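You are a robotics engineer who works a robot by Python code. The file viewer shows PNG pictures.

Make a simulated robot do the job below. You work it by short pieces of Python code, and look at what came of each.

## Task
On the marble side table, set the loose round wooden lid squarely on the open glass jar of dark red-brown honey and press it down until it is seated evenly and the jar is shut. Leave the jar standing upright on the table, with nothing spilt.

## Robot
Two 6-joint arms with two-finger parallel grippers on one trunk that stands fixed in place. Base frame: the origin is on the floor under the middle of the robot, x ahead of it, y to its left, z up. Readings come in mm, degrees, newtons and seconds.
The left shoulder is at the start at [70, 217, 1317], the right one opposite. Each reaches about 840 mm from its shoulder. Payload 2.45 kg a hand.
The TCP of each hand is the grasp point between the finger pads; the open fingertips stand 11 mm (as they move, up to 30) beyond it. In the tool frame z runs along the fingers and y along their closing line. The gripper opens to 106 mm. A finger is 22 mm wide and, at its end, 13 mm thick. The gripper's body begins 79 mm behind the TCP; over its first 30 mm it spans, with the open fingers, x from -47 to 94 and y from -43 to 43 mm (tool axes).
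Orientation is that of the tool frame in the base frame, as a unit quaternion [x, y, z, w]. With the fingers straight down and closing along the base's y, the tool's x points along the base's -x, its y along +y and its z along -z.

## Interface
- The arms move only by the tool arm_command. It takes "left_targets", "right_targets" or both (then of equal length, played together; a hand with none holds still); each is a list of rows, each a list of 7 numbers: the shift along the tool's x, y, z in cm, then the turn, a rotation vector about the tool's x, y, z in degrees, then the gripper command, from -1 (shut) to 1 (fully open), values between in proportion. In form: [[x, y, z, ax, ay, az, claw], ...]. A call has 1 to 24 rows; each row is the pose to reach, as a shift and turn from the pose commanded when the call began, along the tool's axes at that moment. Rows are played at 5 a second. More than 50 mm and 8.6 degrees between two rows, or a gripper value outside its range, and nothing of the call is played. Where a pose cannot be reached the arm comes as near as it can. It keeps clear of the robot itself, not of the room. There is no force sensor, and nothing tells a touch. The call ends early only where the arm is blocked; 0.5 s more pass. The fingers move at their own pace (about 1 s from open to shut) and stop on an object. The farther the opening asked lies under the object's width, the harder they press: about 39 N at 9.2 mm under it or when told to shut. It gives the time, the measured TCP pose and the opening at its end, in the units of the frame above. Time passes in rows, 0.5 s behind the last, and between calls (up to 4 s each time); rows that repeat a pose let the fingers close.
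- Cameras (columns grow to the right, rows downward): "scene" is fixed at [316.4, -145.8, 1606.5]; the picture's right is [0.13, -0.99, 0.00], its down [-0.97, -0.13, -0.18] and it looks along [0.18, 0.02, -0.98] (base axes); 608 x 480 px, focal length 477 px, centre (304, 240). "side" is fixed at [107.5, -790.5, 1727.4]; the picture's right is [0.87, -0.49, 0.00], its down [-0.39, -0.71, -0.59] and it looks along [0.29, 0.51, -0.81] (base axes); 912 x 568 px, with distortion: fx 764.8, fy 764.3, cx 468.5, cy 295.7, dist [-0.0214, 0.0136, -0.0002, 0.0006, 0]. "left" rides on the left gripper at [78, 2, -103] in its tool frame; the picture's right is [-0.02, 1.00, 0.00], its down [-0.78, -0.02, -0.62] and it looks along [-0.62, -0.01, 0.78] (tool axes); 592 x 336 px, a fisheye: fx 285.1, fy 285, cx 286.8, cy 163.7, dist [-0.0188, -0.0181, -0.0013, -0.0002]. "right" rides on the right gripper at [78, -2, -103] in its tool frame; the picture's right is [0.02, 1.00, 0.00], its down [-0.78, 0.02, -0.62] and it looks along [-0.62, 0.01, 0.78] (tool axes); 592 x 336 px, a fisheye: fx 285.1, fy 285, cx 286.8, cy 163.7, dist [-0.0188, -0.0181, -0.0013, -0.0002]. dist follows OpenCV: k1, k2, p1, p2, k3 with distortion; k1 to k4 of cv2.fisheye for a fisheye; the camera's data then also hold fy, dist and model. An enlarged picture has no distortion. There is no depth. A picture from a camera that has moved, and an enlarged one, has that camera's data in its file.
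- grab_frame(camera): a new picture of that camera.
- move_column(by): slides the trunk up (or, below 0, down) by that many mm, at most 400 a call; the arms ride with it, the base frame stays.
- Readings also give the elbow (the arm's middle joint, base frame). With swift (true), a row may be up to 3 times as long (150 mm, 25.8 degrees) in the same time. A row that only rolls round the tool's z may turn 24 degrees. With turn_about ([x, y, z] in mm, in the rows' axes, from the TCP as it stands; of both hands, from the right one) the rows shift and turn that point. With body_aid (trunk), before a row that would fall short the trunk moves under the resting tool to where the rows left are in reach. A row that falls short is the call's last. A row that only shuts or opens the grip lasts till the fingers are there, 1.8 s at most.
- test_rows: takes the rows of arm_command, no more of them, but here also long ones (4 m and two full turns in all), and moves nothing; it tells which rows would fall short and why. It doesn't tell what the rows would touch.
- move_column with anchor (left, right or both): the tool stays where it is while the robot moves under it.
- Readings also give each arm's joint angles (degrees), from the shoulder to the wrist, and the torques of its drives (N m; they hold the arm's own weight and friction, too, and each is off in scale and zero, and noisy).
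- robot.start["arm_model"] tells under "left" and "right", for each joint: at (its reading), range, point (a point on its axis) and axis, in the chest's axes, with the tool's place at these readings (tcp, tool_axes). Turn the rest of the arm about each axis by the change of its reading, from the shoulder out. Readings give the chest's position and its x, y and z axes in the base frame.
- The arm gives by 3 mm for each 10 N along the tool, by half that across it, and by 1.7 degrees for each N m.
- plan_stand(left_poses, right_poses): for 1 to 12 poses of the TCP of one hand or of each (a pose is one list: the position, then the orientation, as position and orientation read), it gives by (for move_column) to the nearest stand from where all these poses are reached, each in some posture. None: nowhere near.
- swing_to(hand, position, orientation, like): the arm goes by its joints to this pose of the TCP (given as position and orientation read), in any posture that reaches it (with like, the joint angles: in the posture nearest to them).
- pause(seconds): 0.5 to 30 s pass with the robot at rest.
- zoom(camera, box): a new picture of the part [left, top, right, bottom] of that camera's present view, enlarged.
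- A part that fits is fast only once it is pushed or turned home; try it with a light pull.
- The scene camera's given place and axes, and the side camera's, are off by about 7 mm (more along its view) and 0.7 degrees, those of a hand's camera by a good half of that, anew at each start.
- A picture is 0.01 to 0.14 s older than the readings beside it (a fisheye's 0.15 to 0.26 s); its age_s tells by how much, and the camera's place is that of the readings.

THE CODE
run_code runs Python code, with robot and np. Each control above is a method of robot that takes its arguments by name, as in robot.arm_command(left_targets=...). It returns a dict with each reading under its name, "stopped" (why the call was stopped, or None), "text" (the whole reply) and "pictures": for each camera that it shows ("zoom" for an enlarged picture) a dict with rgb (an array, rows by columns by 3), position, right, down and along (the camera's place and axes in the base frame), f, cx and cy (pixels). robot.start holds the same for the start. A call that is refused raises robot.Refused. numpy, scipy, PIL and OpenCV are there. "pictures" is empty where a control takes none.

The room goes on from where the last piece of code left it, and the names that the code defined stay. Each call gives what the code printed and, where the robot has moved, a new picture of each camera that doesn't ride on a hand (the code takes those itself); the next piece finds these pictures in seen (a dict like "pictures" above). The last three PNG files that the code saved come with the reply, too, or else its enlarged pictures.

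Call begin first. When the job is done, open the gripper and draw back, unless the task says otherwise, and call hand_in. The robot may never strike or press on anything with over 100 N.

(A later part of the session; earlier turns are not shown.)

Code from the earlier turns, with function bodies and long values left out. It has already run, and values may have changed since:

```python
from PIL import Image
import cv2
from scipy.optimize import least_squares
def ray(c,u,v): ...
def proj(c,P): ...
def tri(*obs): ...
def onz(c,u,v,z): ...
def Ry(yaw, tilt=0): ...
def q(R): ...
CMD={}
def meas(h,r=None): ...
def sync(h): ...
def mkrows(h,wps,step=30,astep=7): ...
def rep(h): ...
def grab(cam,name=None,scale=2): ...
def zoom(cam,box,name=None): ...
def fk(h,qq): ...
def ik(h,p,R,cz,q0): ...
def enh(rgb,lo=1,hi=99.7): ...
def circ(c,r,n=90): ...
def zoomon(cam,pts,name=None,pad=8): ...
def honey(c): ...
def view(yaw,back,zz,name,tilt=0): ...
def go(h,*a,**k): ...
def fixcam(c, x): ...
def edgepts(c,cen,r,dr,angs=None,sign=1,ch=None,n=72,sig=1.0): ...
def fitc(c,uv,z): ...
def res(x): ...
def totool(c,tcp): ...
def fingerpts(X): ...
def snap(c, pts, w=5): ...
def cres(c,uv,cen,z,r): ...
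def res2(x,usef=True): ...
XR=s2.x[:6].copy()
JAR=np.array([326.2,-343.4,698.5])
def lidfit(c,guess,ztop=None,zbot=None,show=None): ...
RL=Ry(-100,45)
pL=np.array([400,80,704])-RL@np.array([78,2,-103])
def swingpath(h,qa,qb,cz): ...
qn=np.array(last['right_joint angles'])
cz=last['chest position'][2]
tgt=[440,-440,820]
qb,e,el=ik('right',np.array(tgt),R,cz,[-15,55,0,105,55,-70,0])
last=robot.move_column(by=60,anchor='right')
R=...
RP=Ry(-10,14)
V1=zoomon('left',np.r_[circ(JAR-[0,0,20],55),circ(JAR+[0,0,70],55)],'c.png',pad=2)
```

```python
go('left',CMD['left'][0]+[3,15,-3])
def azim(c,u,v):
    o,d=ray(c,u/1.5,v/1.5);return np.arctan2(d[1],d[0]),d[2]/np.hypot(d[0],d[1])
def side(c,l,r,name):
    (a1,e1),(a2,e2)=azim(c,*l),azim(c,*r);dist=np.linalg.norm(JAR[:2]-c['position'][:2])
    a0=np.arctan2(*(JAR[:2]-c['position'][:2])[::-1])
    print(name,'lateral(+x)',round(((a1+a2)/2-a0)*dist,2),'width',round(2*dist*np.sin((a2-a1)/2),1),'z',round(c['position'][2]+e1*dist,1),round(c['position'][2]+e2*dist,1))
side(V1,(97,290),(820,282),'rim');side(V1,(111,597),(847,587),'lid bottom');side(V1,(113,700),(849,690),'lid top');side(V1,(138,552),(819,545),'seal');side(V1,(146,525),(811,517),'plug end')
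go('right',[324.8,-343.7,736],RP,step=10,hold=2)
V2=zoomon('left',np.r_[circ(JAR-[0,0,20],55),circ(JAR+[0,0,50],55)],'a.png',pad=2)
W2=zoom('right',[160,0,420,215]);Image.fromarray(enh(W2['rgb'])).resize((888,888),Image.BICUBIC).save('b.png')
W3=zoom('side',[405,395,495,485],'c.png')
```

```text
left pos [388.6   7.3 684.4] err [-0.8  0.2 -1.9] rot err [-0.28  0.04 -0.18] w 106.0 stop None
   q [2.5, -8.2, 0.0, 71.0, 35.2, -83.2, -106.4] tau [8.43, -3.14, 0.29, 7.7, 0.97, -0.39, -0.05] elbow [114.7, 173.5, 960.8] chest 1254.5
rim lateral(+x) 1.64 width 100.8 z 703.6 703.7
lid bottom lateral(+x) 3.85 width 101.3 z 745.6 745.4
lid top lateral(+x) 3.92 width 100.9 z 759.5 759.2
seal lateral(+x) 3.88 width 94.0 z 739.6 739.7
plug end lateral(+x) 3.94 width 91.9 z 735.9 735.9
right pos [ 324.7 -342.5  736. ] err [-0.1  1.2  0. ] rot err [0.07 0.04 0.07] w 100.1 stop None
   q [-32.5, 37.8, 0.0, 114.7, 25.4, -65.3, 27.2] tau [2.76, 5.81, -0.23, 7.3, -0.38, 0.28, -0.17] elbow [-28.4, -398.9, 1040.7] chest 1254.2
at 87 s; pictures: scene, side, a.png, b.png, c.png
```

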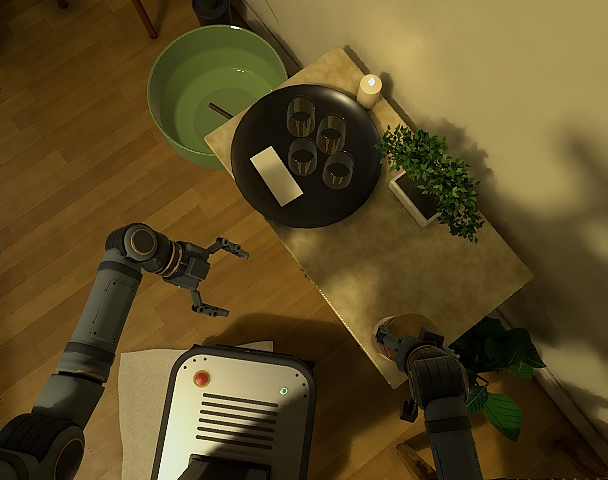

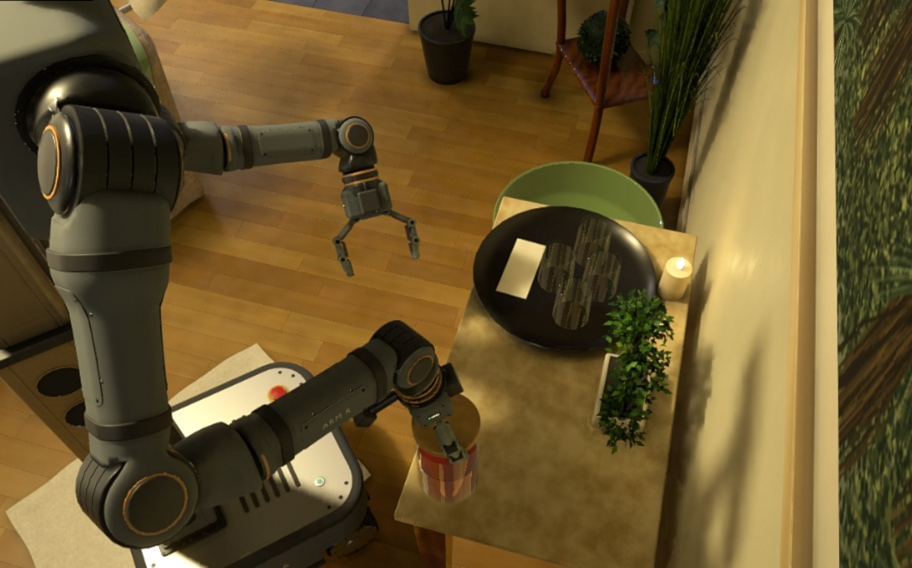

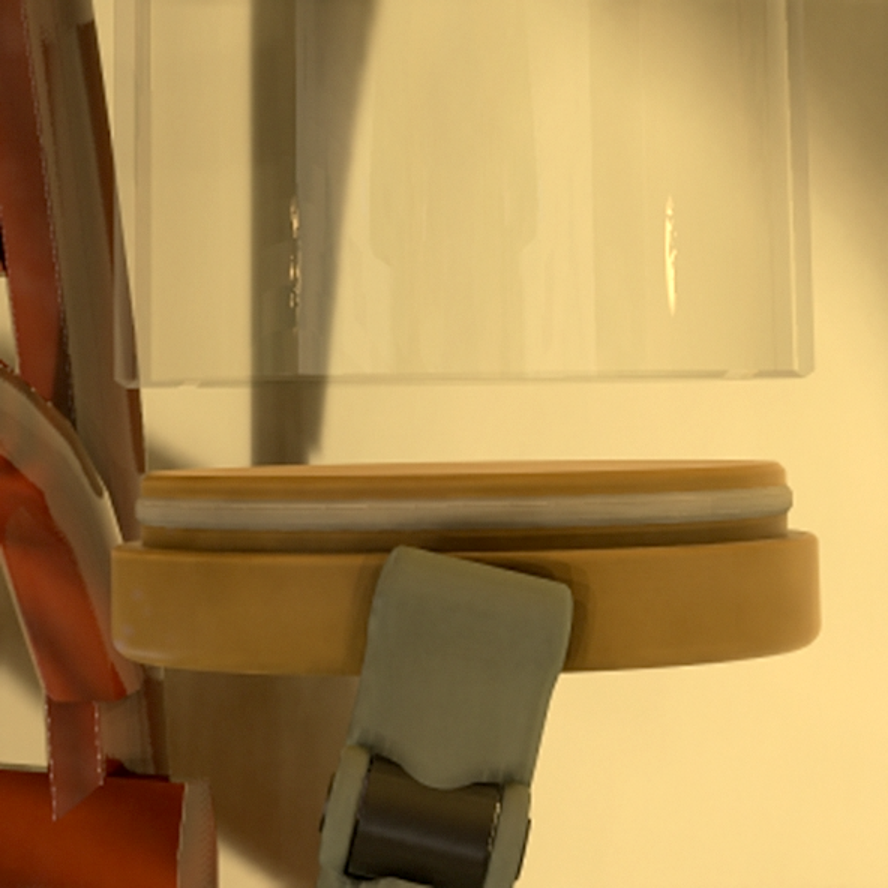

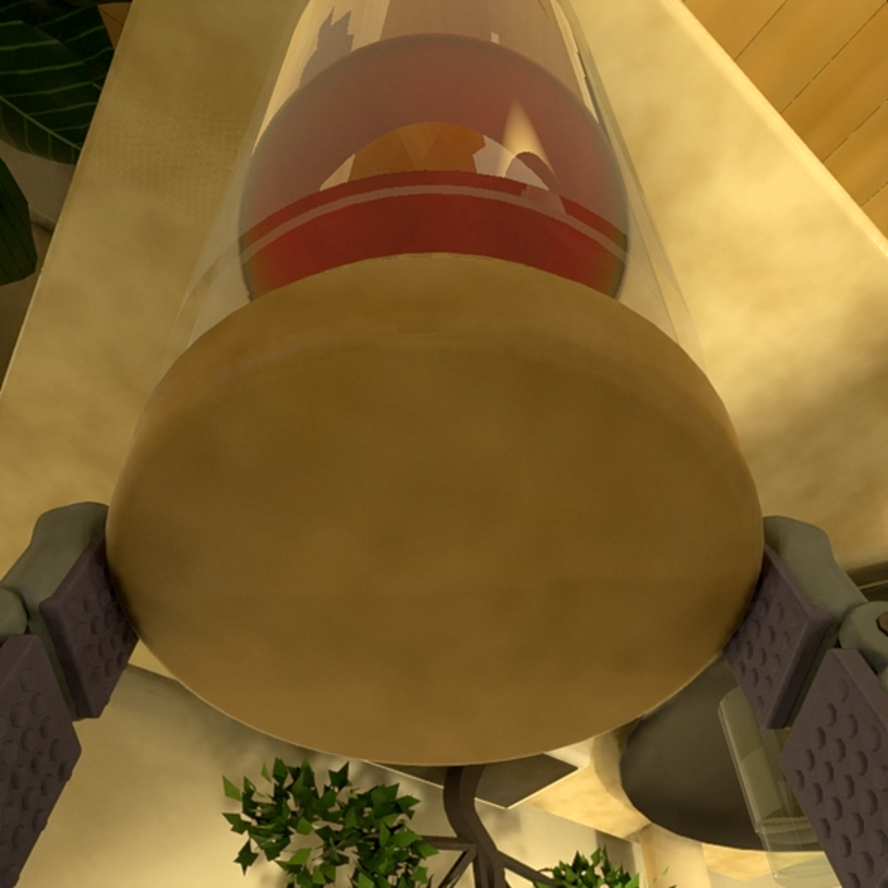

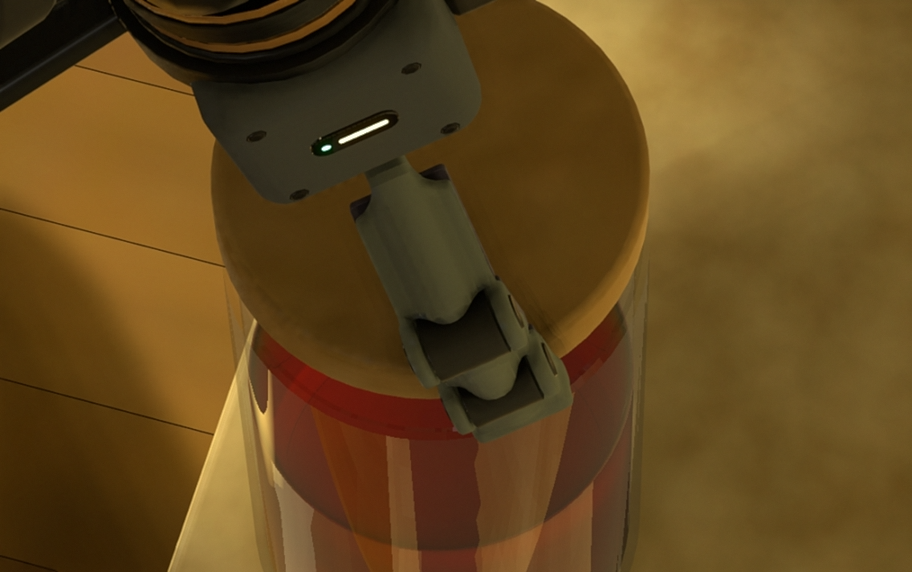

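```python
side(V2,(114,385),(815,373),'rim');side(V2,(112,547),(819,534),'lid bottom');side(V2,(135,512),(793,498),'seal')
c=fixcam(W2,XR);p,R=meas('right')
def lidfit2(c,g,ztop,show=None):
    a0=np.arctan2(*(np.array(g[:2])-c['position'][:2])[::-1]);zbot=ztop-14.2
    t=edgepts(c,[*g[:2],ztop],49.5,2,angs=a0+np.radians(np.arange(-90,91,5)),sign=0,ch=lambda im:im[...,1])
    b=edgepts(c,[*g[:2],zbot],49.9,2,angs=a0+np.radians(np.arange(120,241,5)),sign=0,ch=lambda im:im[...,1])
    s=least_squares(lambda x:np.r_[cres(c,t,x[:2],ztop+x[2],49.4),cres(c,b,x[:2],zbot+x[2],49.9)],[*g[:2],0],loss='cauchy',f_scale=.15)
    return s.x,np.r_[t,b]
f,pp=lidfit2(c,p+[.5,1,0],p[2]-3.3);f,pp=lidfit2(c,f,p[2]-3.3+f[2]);print('lid',f.round(2))
a0=np.radians(170)
he=edgepts(c,[*JAR[:2],626.7],47.1,1.5,angs=a0+np.radians(np.arange(-110,111,5)),sign=1)
re=edgepts(c,[*JAR[:2],698.0],49.5,1.2,angs=a0+np.radians(np.arange(-40,41,4)),sign=1)
print('honey',fitc(c,he,626.7)[0].round(2))
sr=least_squares(lambda x:cres(c,re,x,698.4,49.5),JAR[:2],loss='cauchy',f_scale=.15);print('rim',sr.x.round(2))
im=cv2.resize(enh(W2['rgb']),None,fx=1.5,fy=1.5)
for u,v in np.r_[pp,he,re]: cv2.circle(im,(int(u*1.5),int(v*1.5)),2,(0,255,255),-1)
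Image.fromarray(im).save('a.png')
```

```text
rim lateral(+x) 1.98 width 100.7 z 705.5 704.8
lid bottom lateral(+x) 1.85 width 100.9 z 728.4 727.5
seal lateral(+x) 1.71 width 94.1 z 723.5 722.4
lid [ 326.56 -342.72    0.5 ]
honey [ 325.25 -342.95   46.46]
rim [ 325.   -342.39]
at 87 s; pictures: a.png
```

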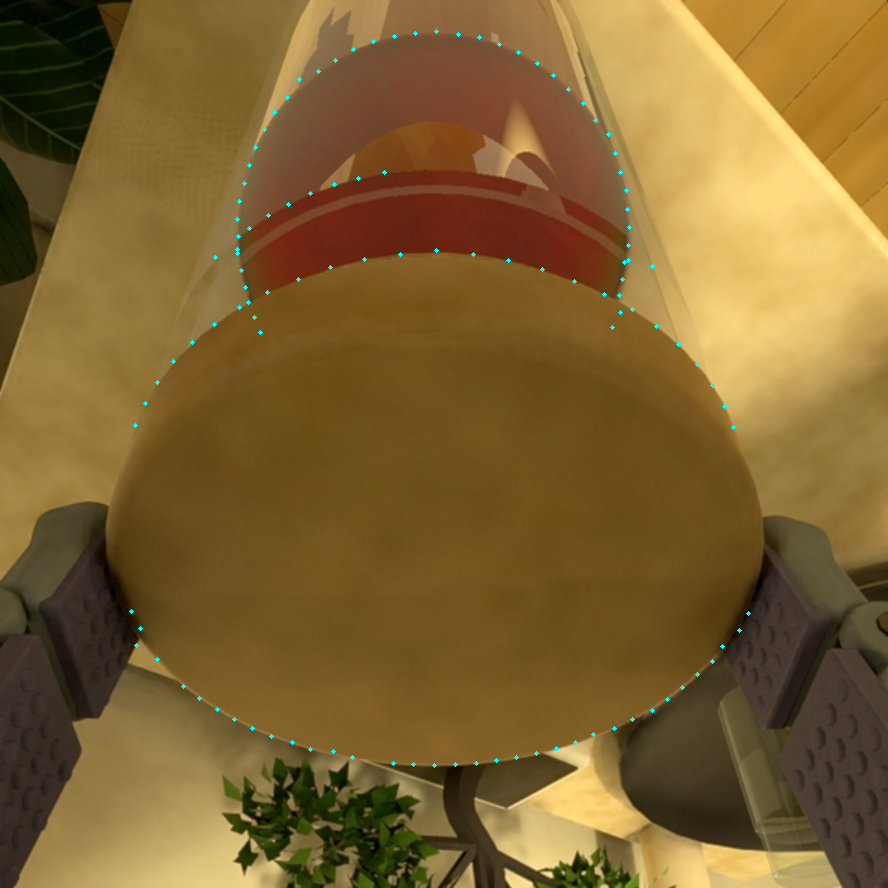

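```python
BOX=None
def sideview(name):
    return zoomon('left',np.r_[circ(JAR-[0,0,20],55),circ(JAR+[0,0,50],55)],name,pad=2)
go('right',[324.8,-343.8,725],RP,step=4,hold=1)
V3=sideview('a.png')
go('right',[324.8,-343.8,719.5],RP,step=2,hold=1)
V4=sideview('b.png')
W4=zoom('right',[160,0,420,215]);Image.fromarray(enh(W4['rgb'])).resize((888,888),Image.BICUBIC).save('c.png')
```

```text
right pos [ 324.6 -343.2  725.6] err [-0.2  0.6  0.6] rot err [0.07 0.04 0.07] w 100.1 stop None
   q [-31.7, 35.6, 0.0, 112.7, 24.5, -64.5, 25.3] tau [2.8, 5.69, -0.23, 7.24, -0.35, 0.38, -0.17] elbow [-29.7, -391.1, 1032.0] chest 1254.2
right pos [ 324.7 -344.1  720.1] err [-0.1 -0.3  0.6] rot err [0.07 0.04 0.07] w 100.1 stop None
   q [-31.3, 34.6, 0.0, 111.6, 24.0, -64.2, 24.3] tau [3.57, 5.67, -0.26, 7.27, -0.36, 0.34, -0.18] elbow [-31.2, -386.1, 1032.3] chest 1254.2
at 89 s; pictures: scene, side, a.png, b.png, c.png
```

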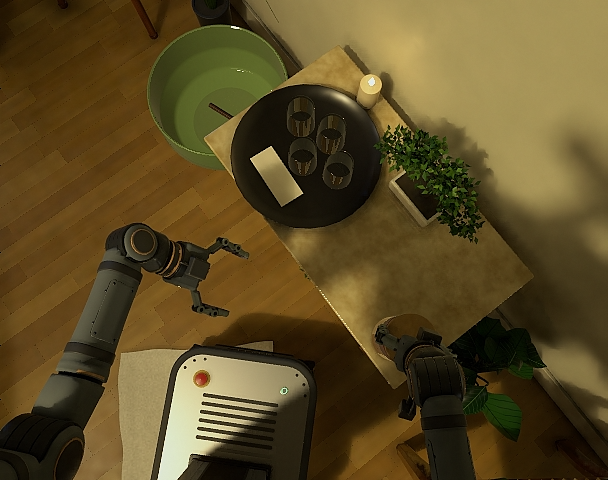

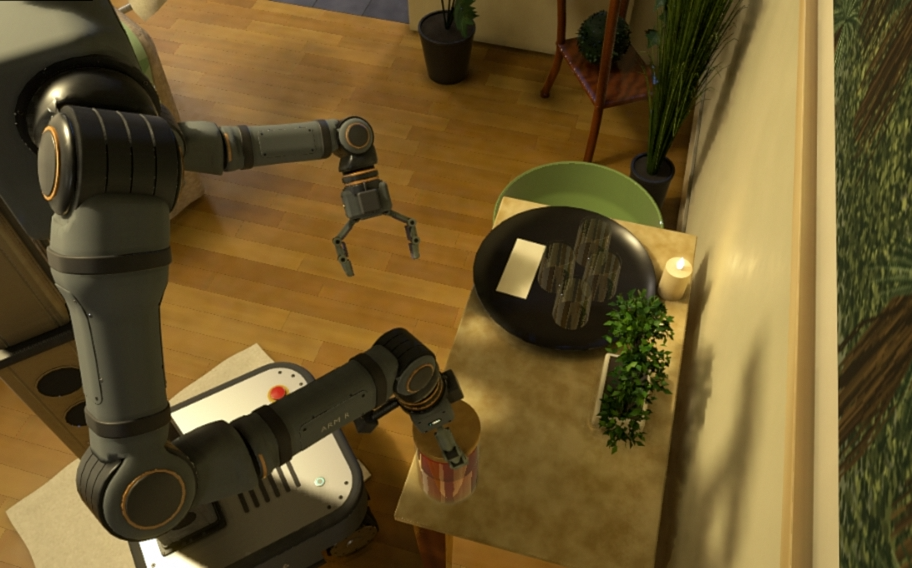

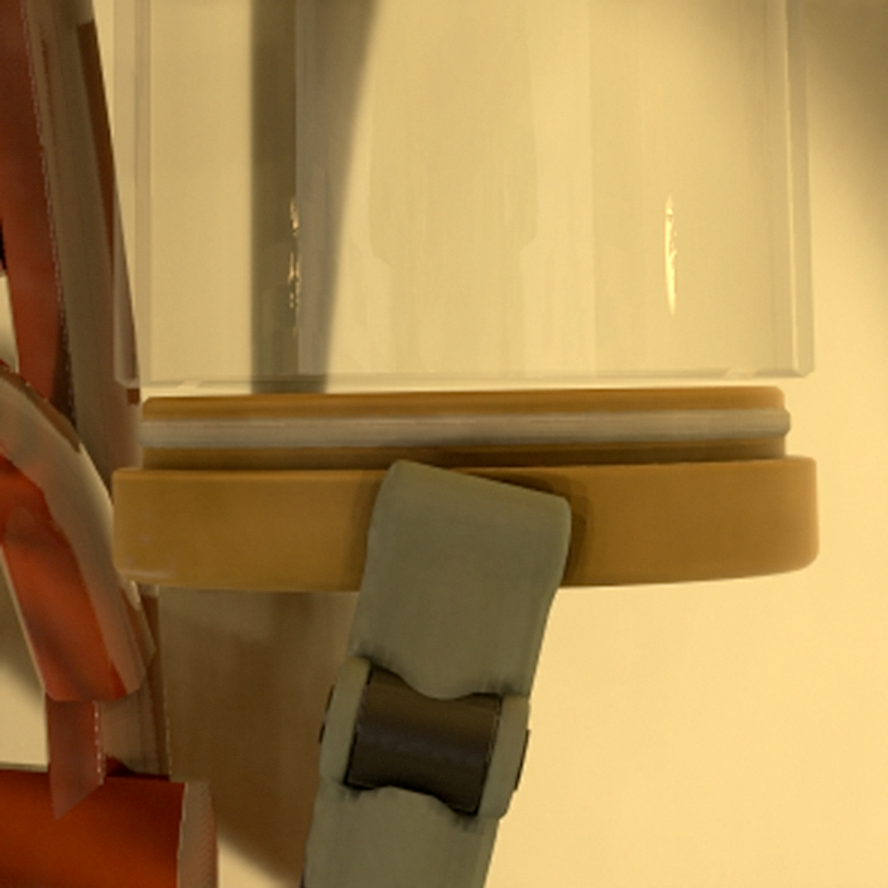

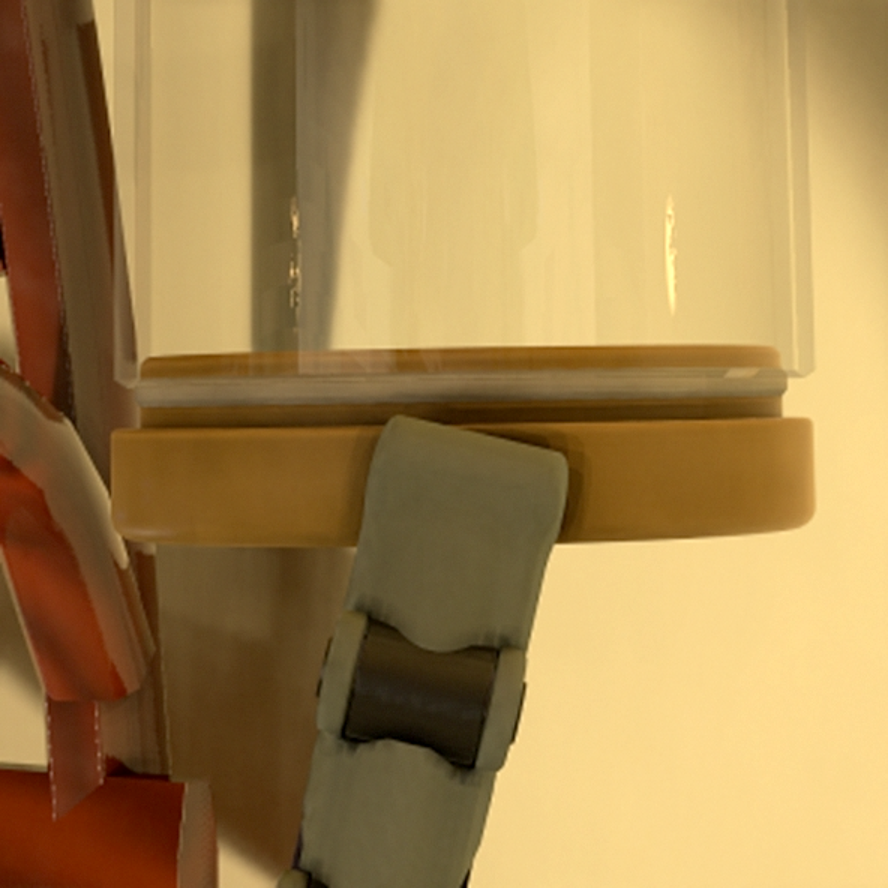

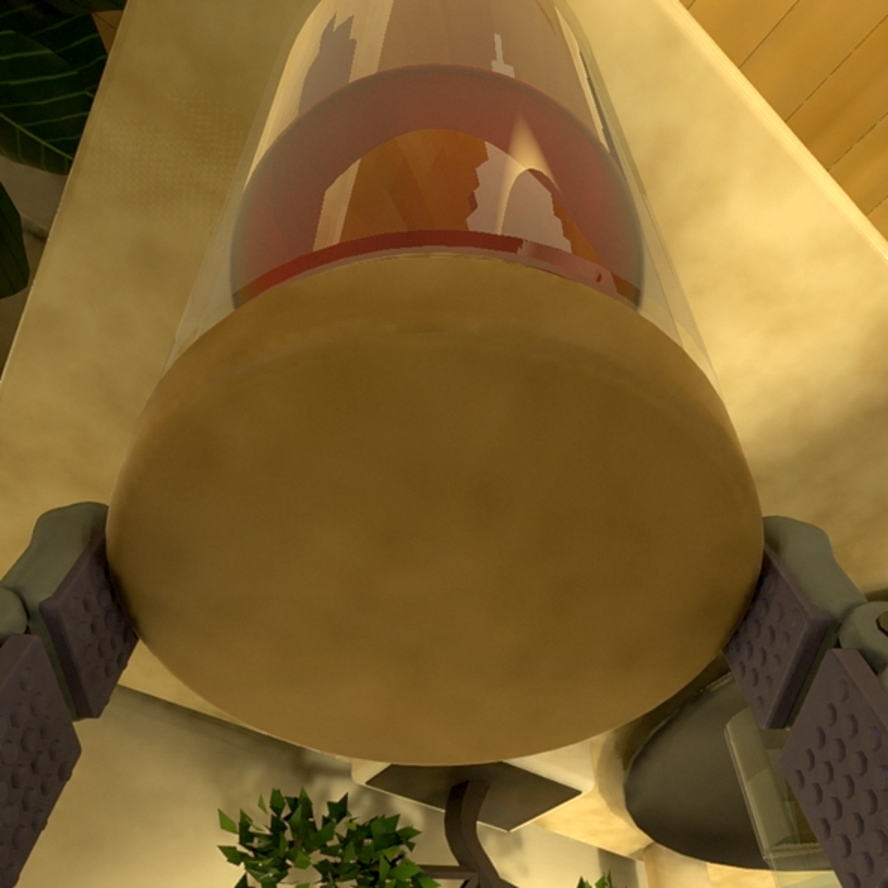

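```python
go('right',[325.1,-343.8,715],RP,step=2,hold=1)
V5=sideview('a.png')
go('right',[325.3,-343.8,711],RP,step=2,hold=1)
V6=sideview('b.png')
```

```text
right pos [ 326.8 -343.7  716.5] err [1.7 0.1 1.5] rot err [0.07 0.04 0.07] w 100.1 stop None
   q [-30.8, 33.5, 0.0, 110.6, 23.5, -63.9, 23.4] tau [3.55, 5.53, -0.25, 7.35, -0.34, 0.38, -0.19] elbow [-33.1, -381.7, 1024.1] chest 1254.2
right pos [ 325.9 -343.3  714.5] err [0.6 0.5 3.5] rot err [-0.05  0.05  0.05] w 100.1 stop None
   q [-30.7, 33.1, 0.0, 110.3, 23.2, -63.8, 23.1] tau [1.41, 3.74, -0.27, 5.17, 0.42, 0.03, -0.23] elbow [-33.8, -381.0, 1027.0] chest 1254.3
at 91 s; pictures: scene, side, a.png, b.png
```

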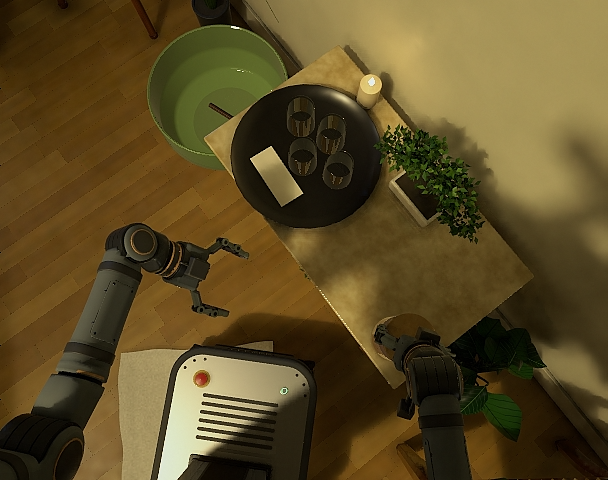

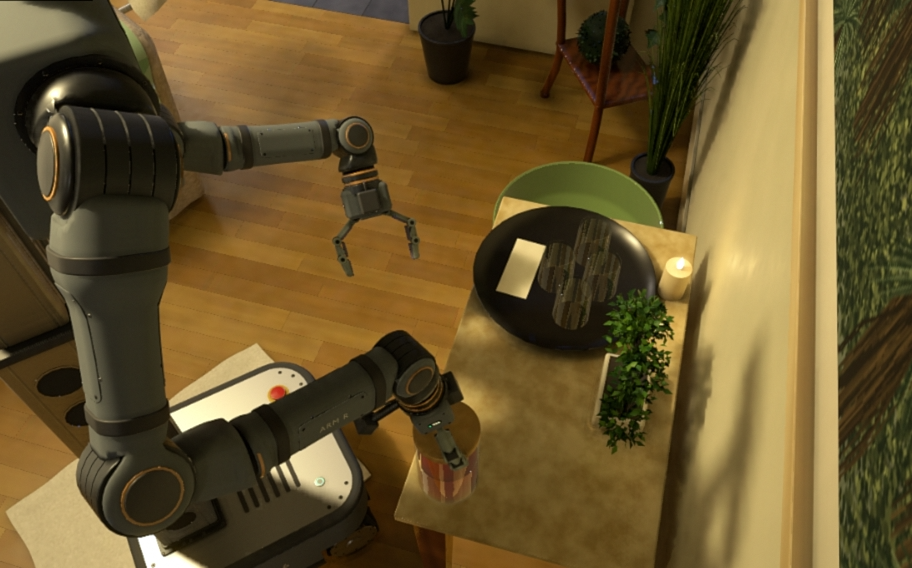

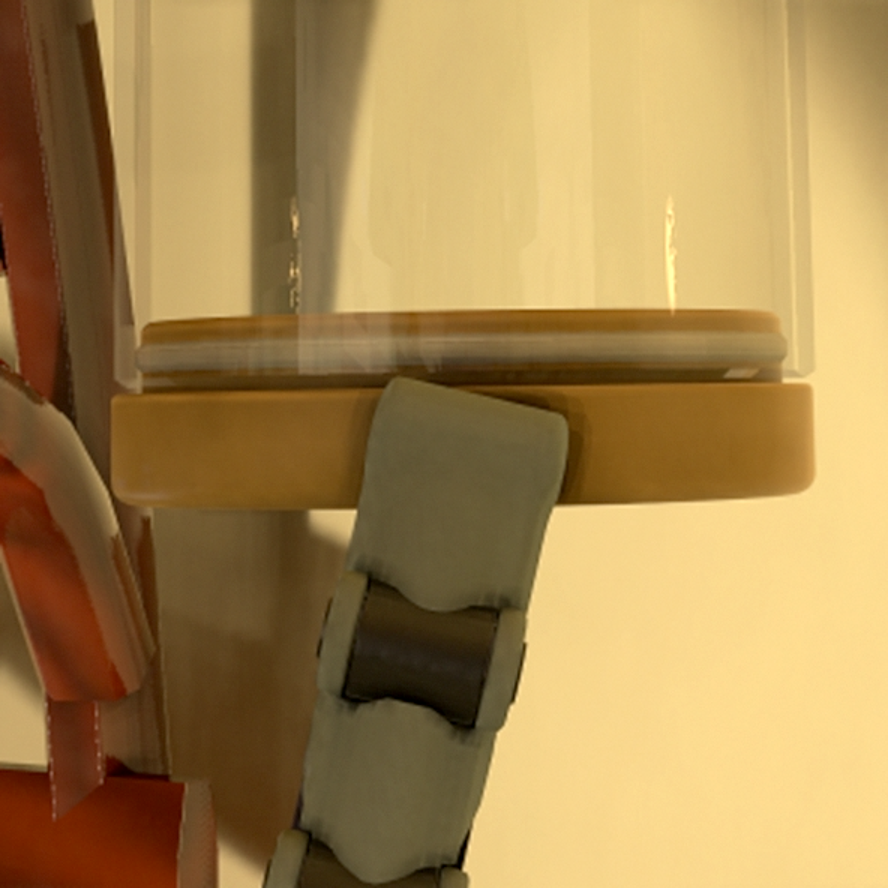

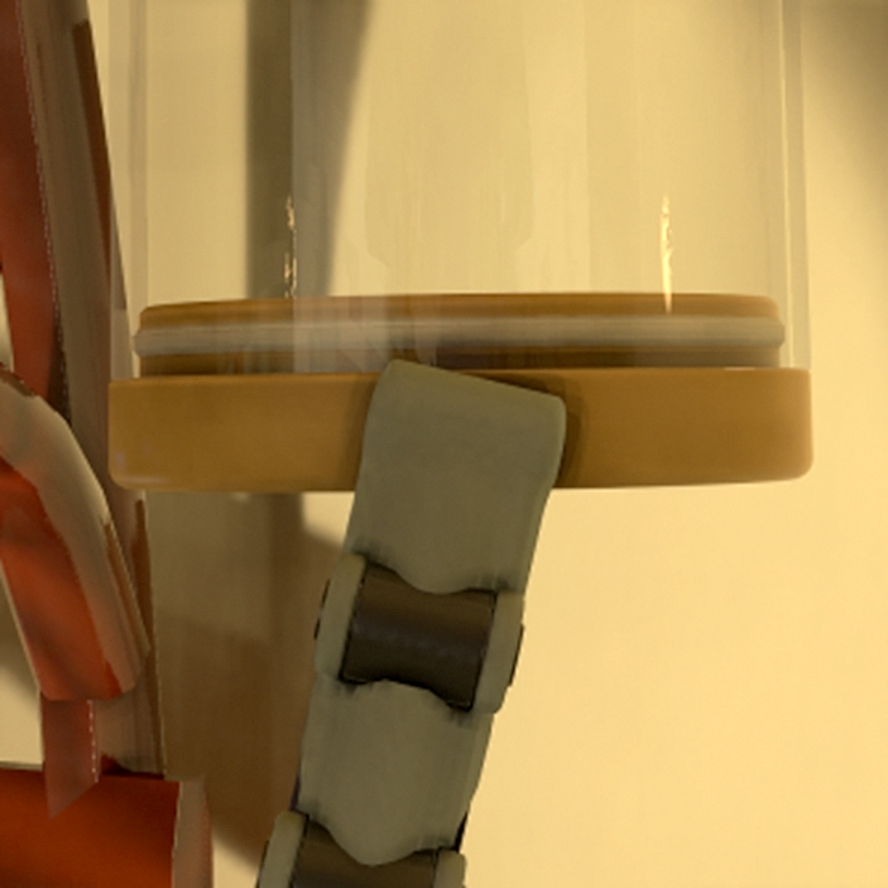

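```python
tau0=np.array([3.2,5.65,-0.25,7.3,-0.36,0.35,-0.18])
def force():
    qq=last['right_joint angles'];P,R,pts,ax=fk('right',qq);idx=[0,1,3,4,5]
    J=np.array([np.cross(ax[i],P-pts[i]) for i in idx])/1000
    return np.linalg.lstsq(J,(np.array(last['right_joint torques'])-tau0)[idx],rcond=None)[0].round(1)
print(force())
go('right',[325.8,-343.9,706],RP,step=2,hold=1);print(force())
V7=sideview('a.png')
go('right',[326.3,-344.0,701.5],RP,step=2,hold=4);print(force())
V8=sideview('b.png')
```

```text
[ 1.1  2.7 -9.9]
right pos [ 326.  -343.3  714.4] err [0.2 0.6 8.4] rot err [-0.07 -0.17  0.06] w 100.1 stop None
   q [-30.4, 32.9, 0.0, 109.9, 23.2, -63.7, 22.8] tau [0.38, 2.35, -0.27, 2.54, 0.48, 0.44, -0.23] elbow [-31.0, -377.8, 1025.5] chest 1254.3
[  5.3   3.5 -22.4]
right pos [ 326.1 -343.2  712.7] err [-0.2  0.8 11.2] rot err [-0.54 -0.25  0.12] w 100.1 stop None
   q [-30.1, 32.1, 0.0, 109.6, 22.1, -63.8, 22.4] tau [-0.96, 1.94, -0.21, 1.43, 1.06, 0.4, -0.15] elbow [-31.3, -375.2, 1018.0] chest 1254.2
[  4.6   4.  -25.6]
at 93 s; pictures: scene, side, a.png, b.png
```

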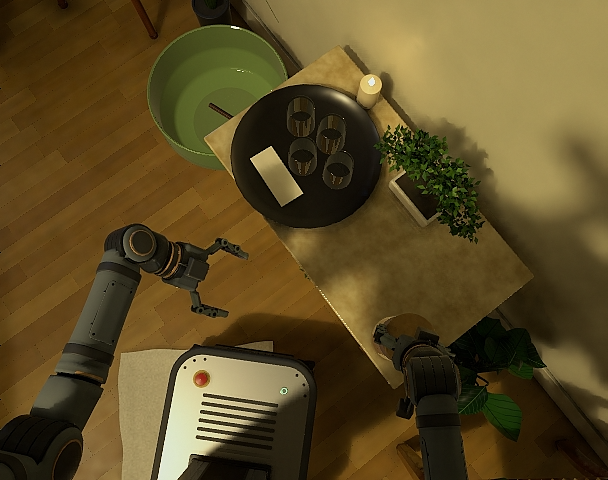

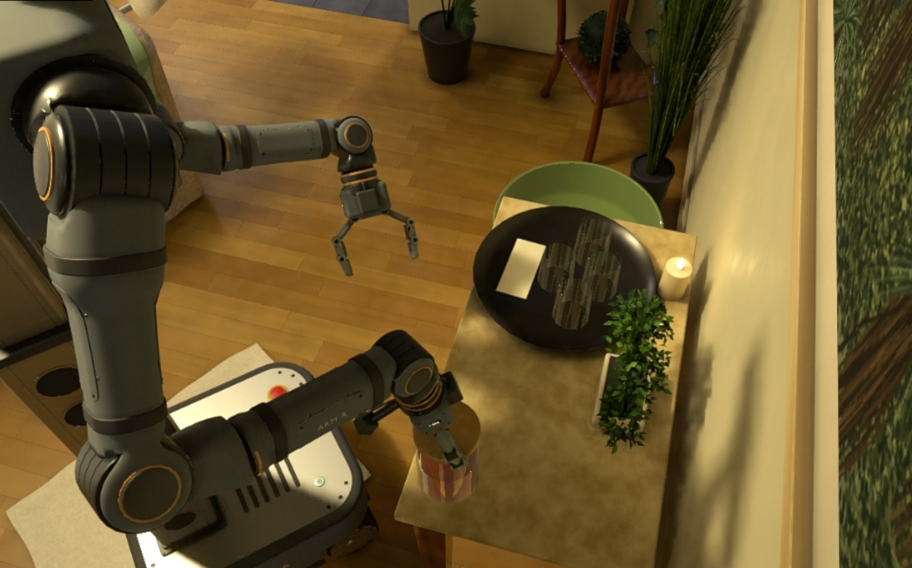

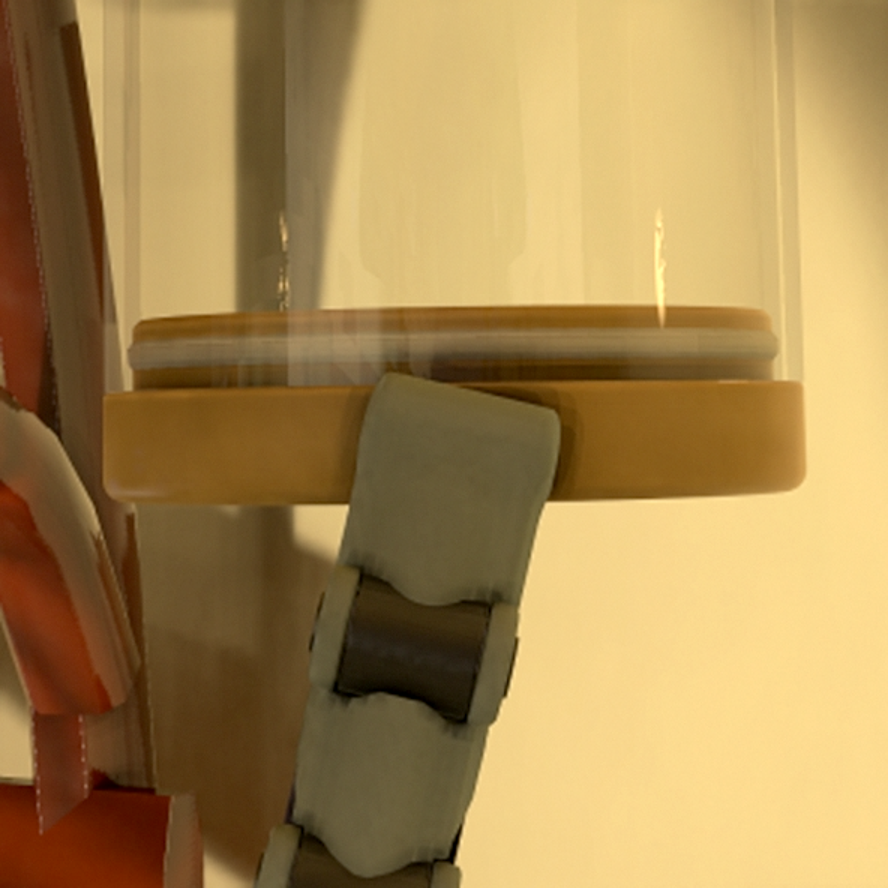

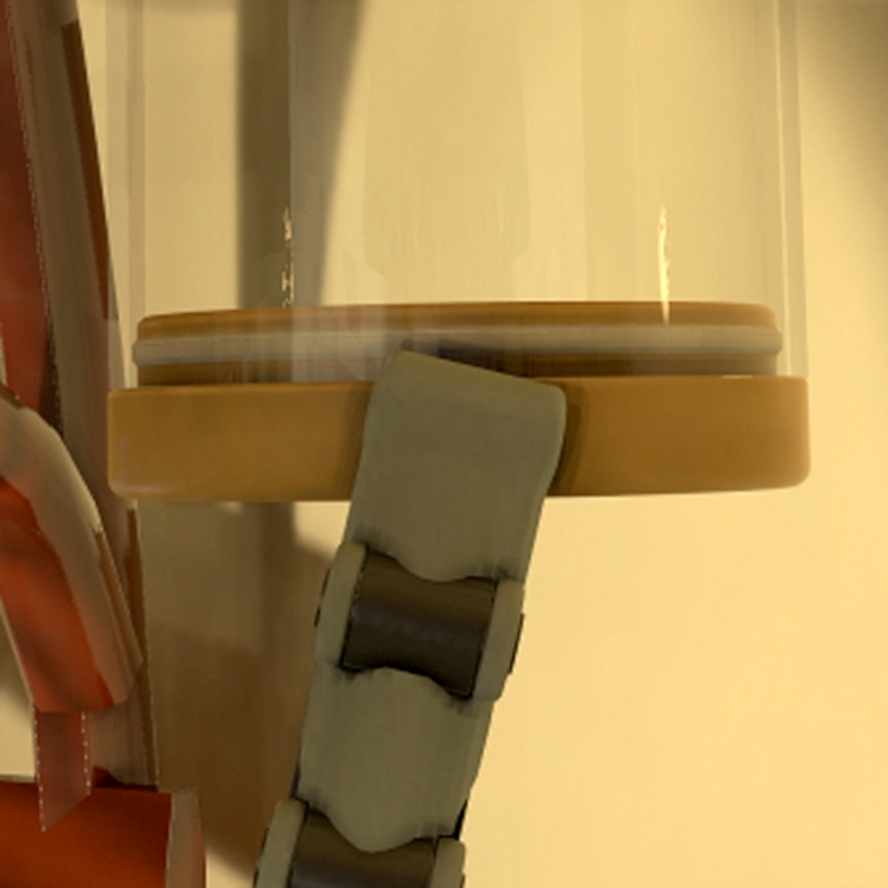

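```python
go('right',[325.2,-343.8,711.3],RP,step=2.5,hold=1);print(force())
V9=sideview('a.png')
go('right',[325.2,-343.8,713.6],RP,step=1,hold=2);print(force())
V10=sideview('b.png')
```

```text
right pos [ 326.2 -343.3  713.2] err [1.  0.5 1.9] rot err [-0.52 -0.02  0.11] w 100.1 stop None
   q [-30.6, 32.5, 0.0, 110.2, 22.2, -64.1, 22.9] tau [1.84, 5.67, -0.21, 6.94, 0.05, 0.32, -0.01] elbow [-30.1, -377.7, 1024.1] chest 1254.2
[-2.4  0.3  0.4]
right pos [ 325.1 -344.7  714.4] err [-0.1 -0.9  0.8] rot err [ 0.08  0.04 -0.05] w 100.1 stop None
   q [-30.8, 33.5, 0.0, 110.3, 23.6, -63.6, 23.3] tau [3.66, 5.52, -0.2, 7.61, -0.38, 0.29, -0.15] elbow [-34.3, -378.7, 1027.1] chest 1254.4
[0.5 0.4 0.4]
at 95 s; pictures: scene, side, a.png, b.png
```

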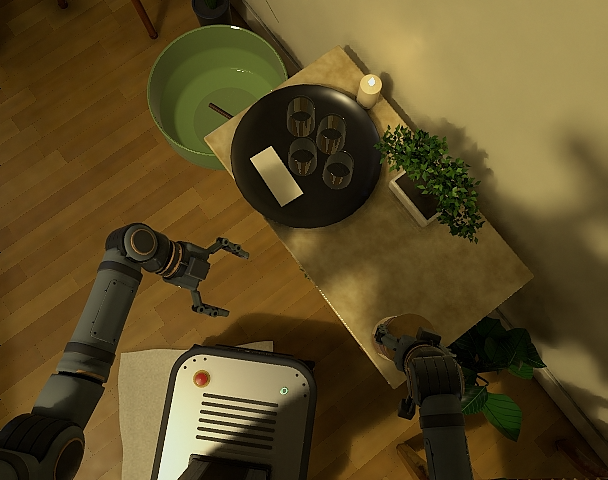

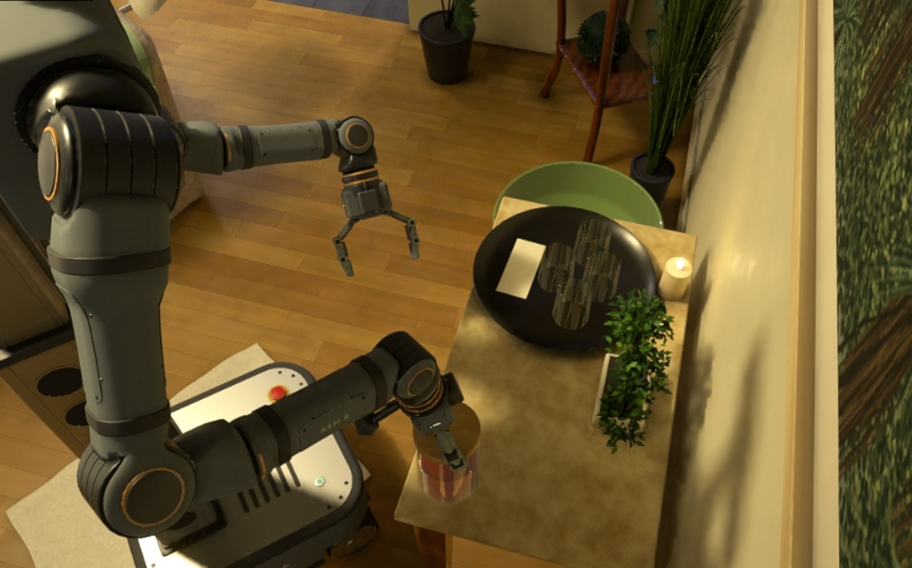

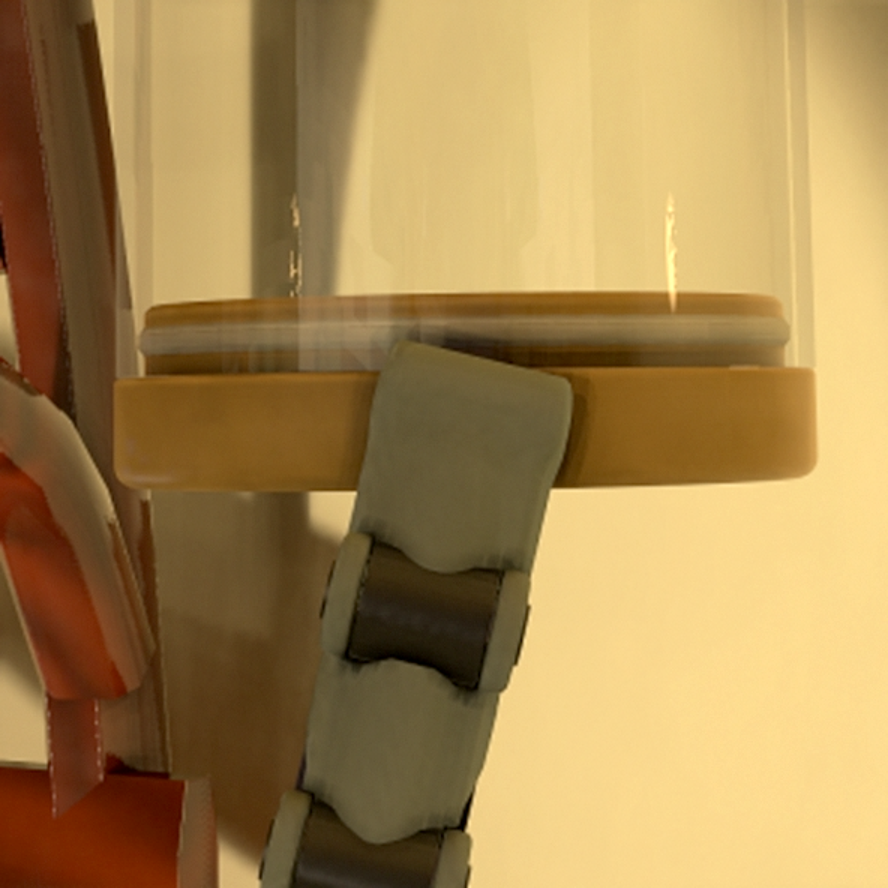

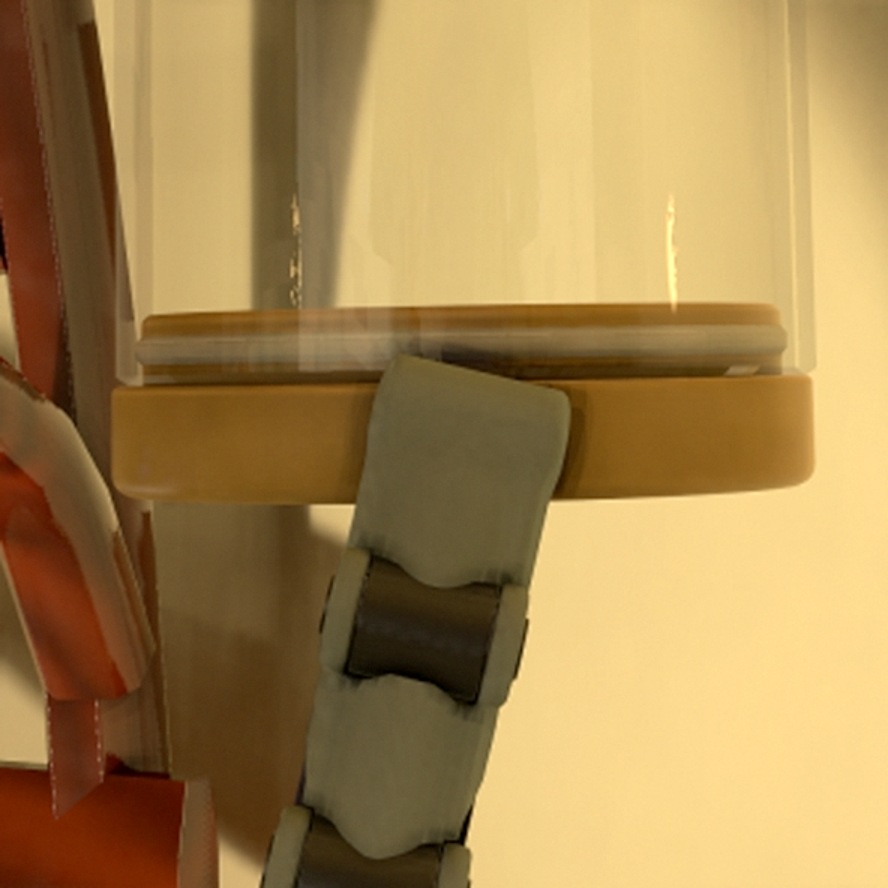

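```python
go('right',[325.4,-343.8,710.3],RP,step=1.5,hold=1);print(force())
go('right',c=1.0,hold=3)
go('right',[325.4,-343.8,730],RP,step=7)
go('right',[325.6,-343.6,765],RP,step=20)
RV=Ry(-10,0)
go('right',[326.0,-343.4,765],RV,hold=2)
T1=zoomon('right',circ(JAR+[0,0,12],55),pad=4)
c=fixcam(T1,XR);f,pp=lidfit2(c,JAR,711.5);f,pp=lidfit2(c,f,711.5);print('lid',f.round(2))
im=cv2.resize(enh(T1['rgb']),None,fx=1.5,fy=1.5)
for u,v in pp: cv2.circle(im,(int(u*1.5),int(v*1.5)),2,(0,255,255),-1)
Image.fromarray(im).save('a.png')
go('right',c=-1.0,hold=2)
V11=sideview('b.png')
```

```text
right pos [ 325.5 -342.7  713.4] err [0.1 1.1 3.1] rot err [-0.06 -0.06  0.06] w 100.1 stop None
   q [-30.6, 33.0, 0.0, 110.0, 23.2, -63.6, 22.9] tau [2.34, 4.49, -0.22, 5.99, 0.01, 0.04, -0.14] elbow [-30.8, -373.8, 1026.7] chest 1254.6
[ 1.   1.5 -6.1]
right pos [ 325.7 -344.   711.3] err [ 0.3 -0.2  1. ] rot err [-0.05  0.05  0.05] w 106.2 stop None
   q [-30.6, 32.7, 0.0, 109.8, 23.0, -63.5, 22.6] tau [3.03, 6.12, -0.32, 7.49, -0.26, 0.27, -0.15] elbow [-30.8, -375.6, 1022.1] chest 1254.4
right pos [ 326.4 -345.   730.7] err [ 1.  -1.2  0.7] rot err [-0.05  0.05  0.05] w 106.2 stop None
   q [-32.0, 36.8, 0.0, 113.6, 24.9, -64.9, 26.1] tau [2.59, 6.5, -0.24, 7.51, -0.2, 0.24, -0.12] elbow [-29.0, -393.1, 1034.5] chest 1253.3
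right pos [ 325.5 -343.6  766.4] err [-0.1  0.   1.4] rot err [-0.05  0.05  0.05] w 106.2 stop None
   q [-34.4, 45.6, 0.0, 119.8, 29.1, -66.5, 33.6] tau [3.61, 7.15, -0.3, 7.03, -0.23, 0.15, -0.13] elbow [-17.5, -425.9, 1065.2] chest 1253.3
right pos [ 325.7 -343.3  766.3] err [-0.3  0.1  1.3] rot err [-0.02 -0.23  0.13] w 106.2 stop None
   q [-22.2, 39.0, 0.0, 113.0, 35.6, -86.1, 24.2] tau [5.31, 6.95, -0.17, 6.72, -0.08, 0.03, -0.18] elbow [9.4, -402.4, 1029.3] chest 1253.3
lid [ 3.2501e+02 -3.4267e+02 -2.5000e-01]
right pos [ 327.  -343.4  765.3] err [1.  0.  0.3] rot err [0.25 0.21 0.13] w 0.0 stop None
   q [-22.0, 39.0, 0.0, 112.7, 36.0, -86.1, 24.0] tau [4.86, 7.3, -0.19, 6.95, -0.15, -0.05, -0.14] elbow [12.6, -404.5, 1030.2] chest 1253.3
at 103 s; pictures: scene, side, a.png, b.png
```

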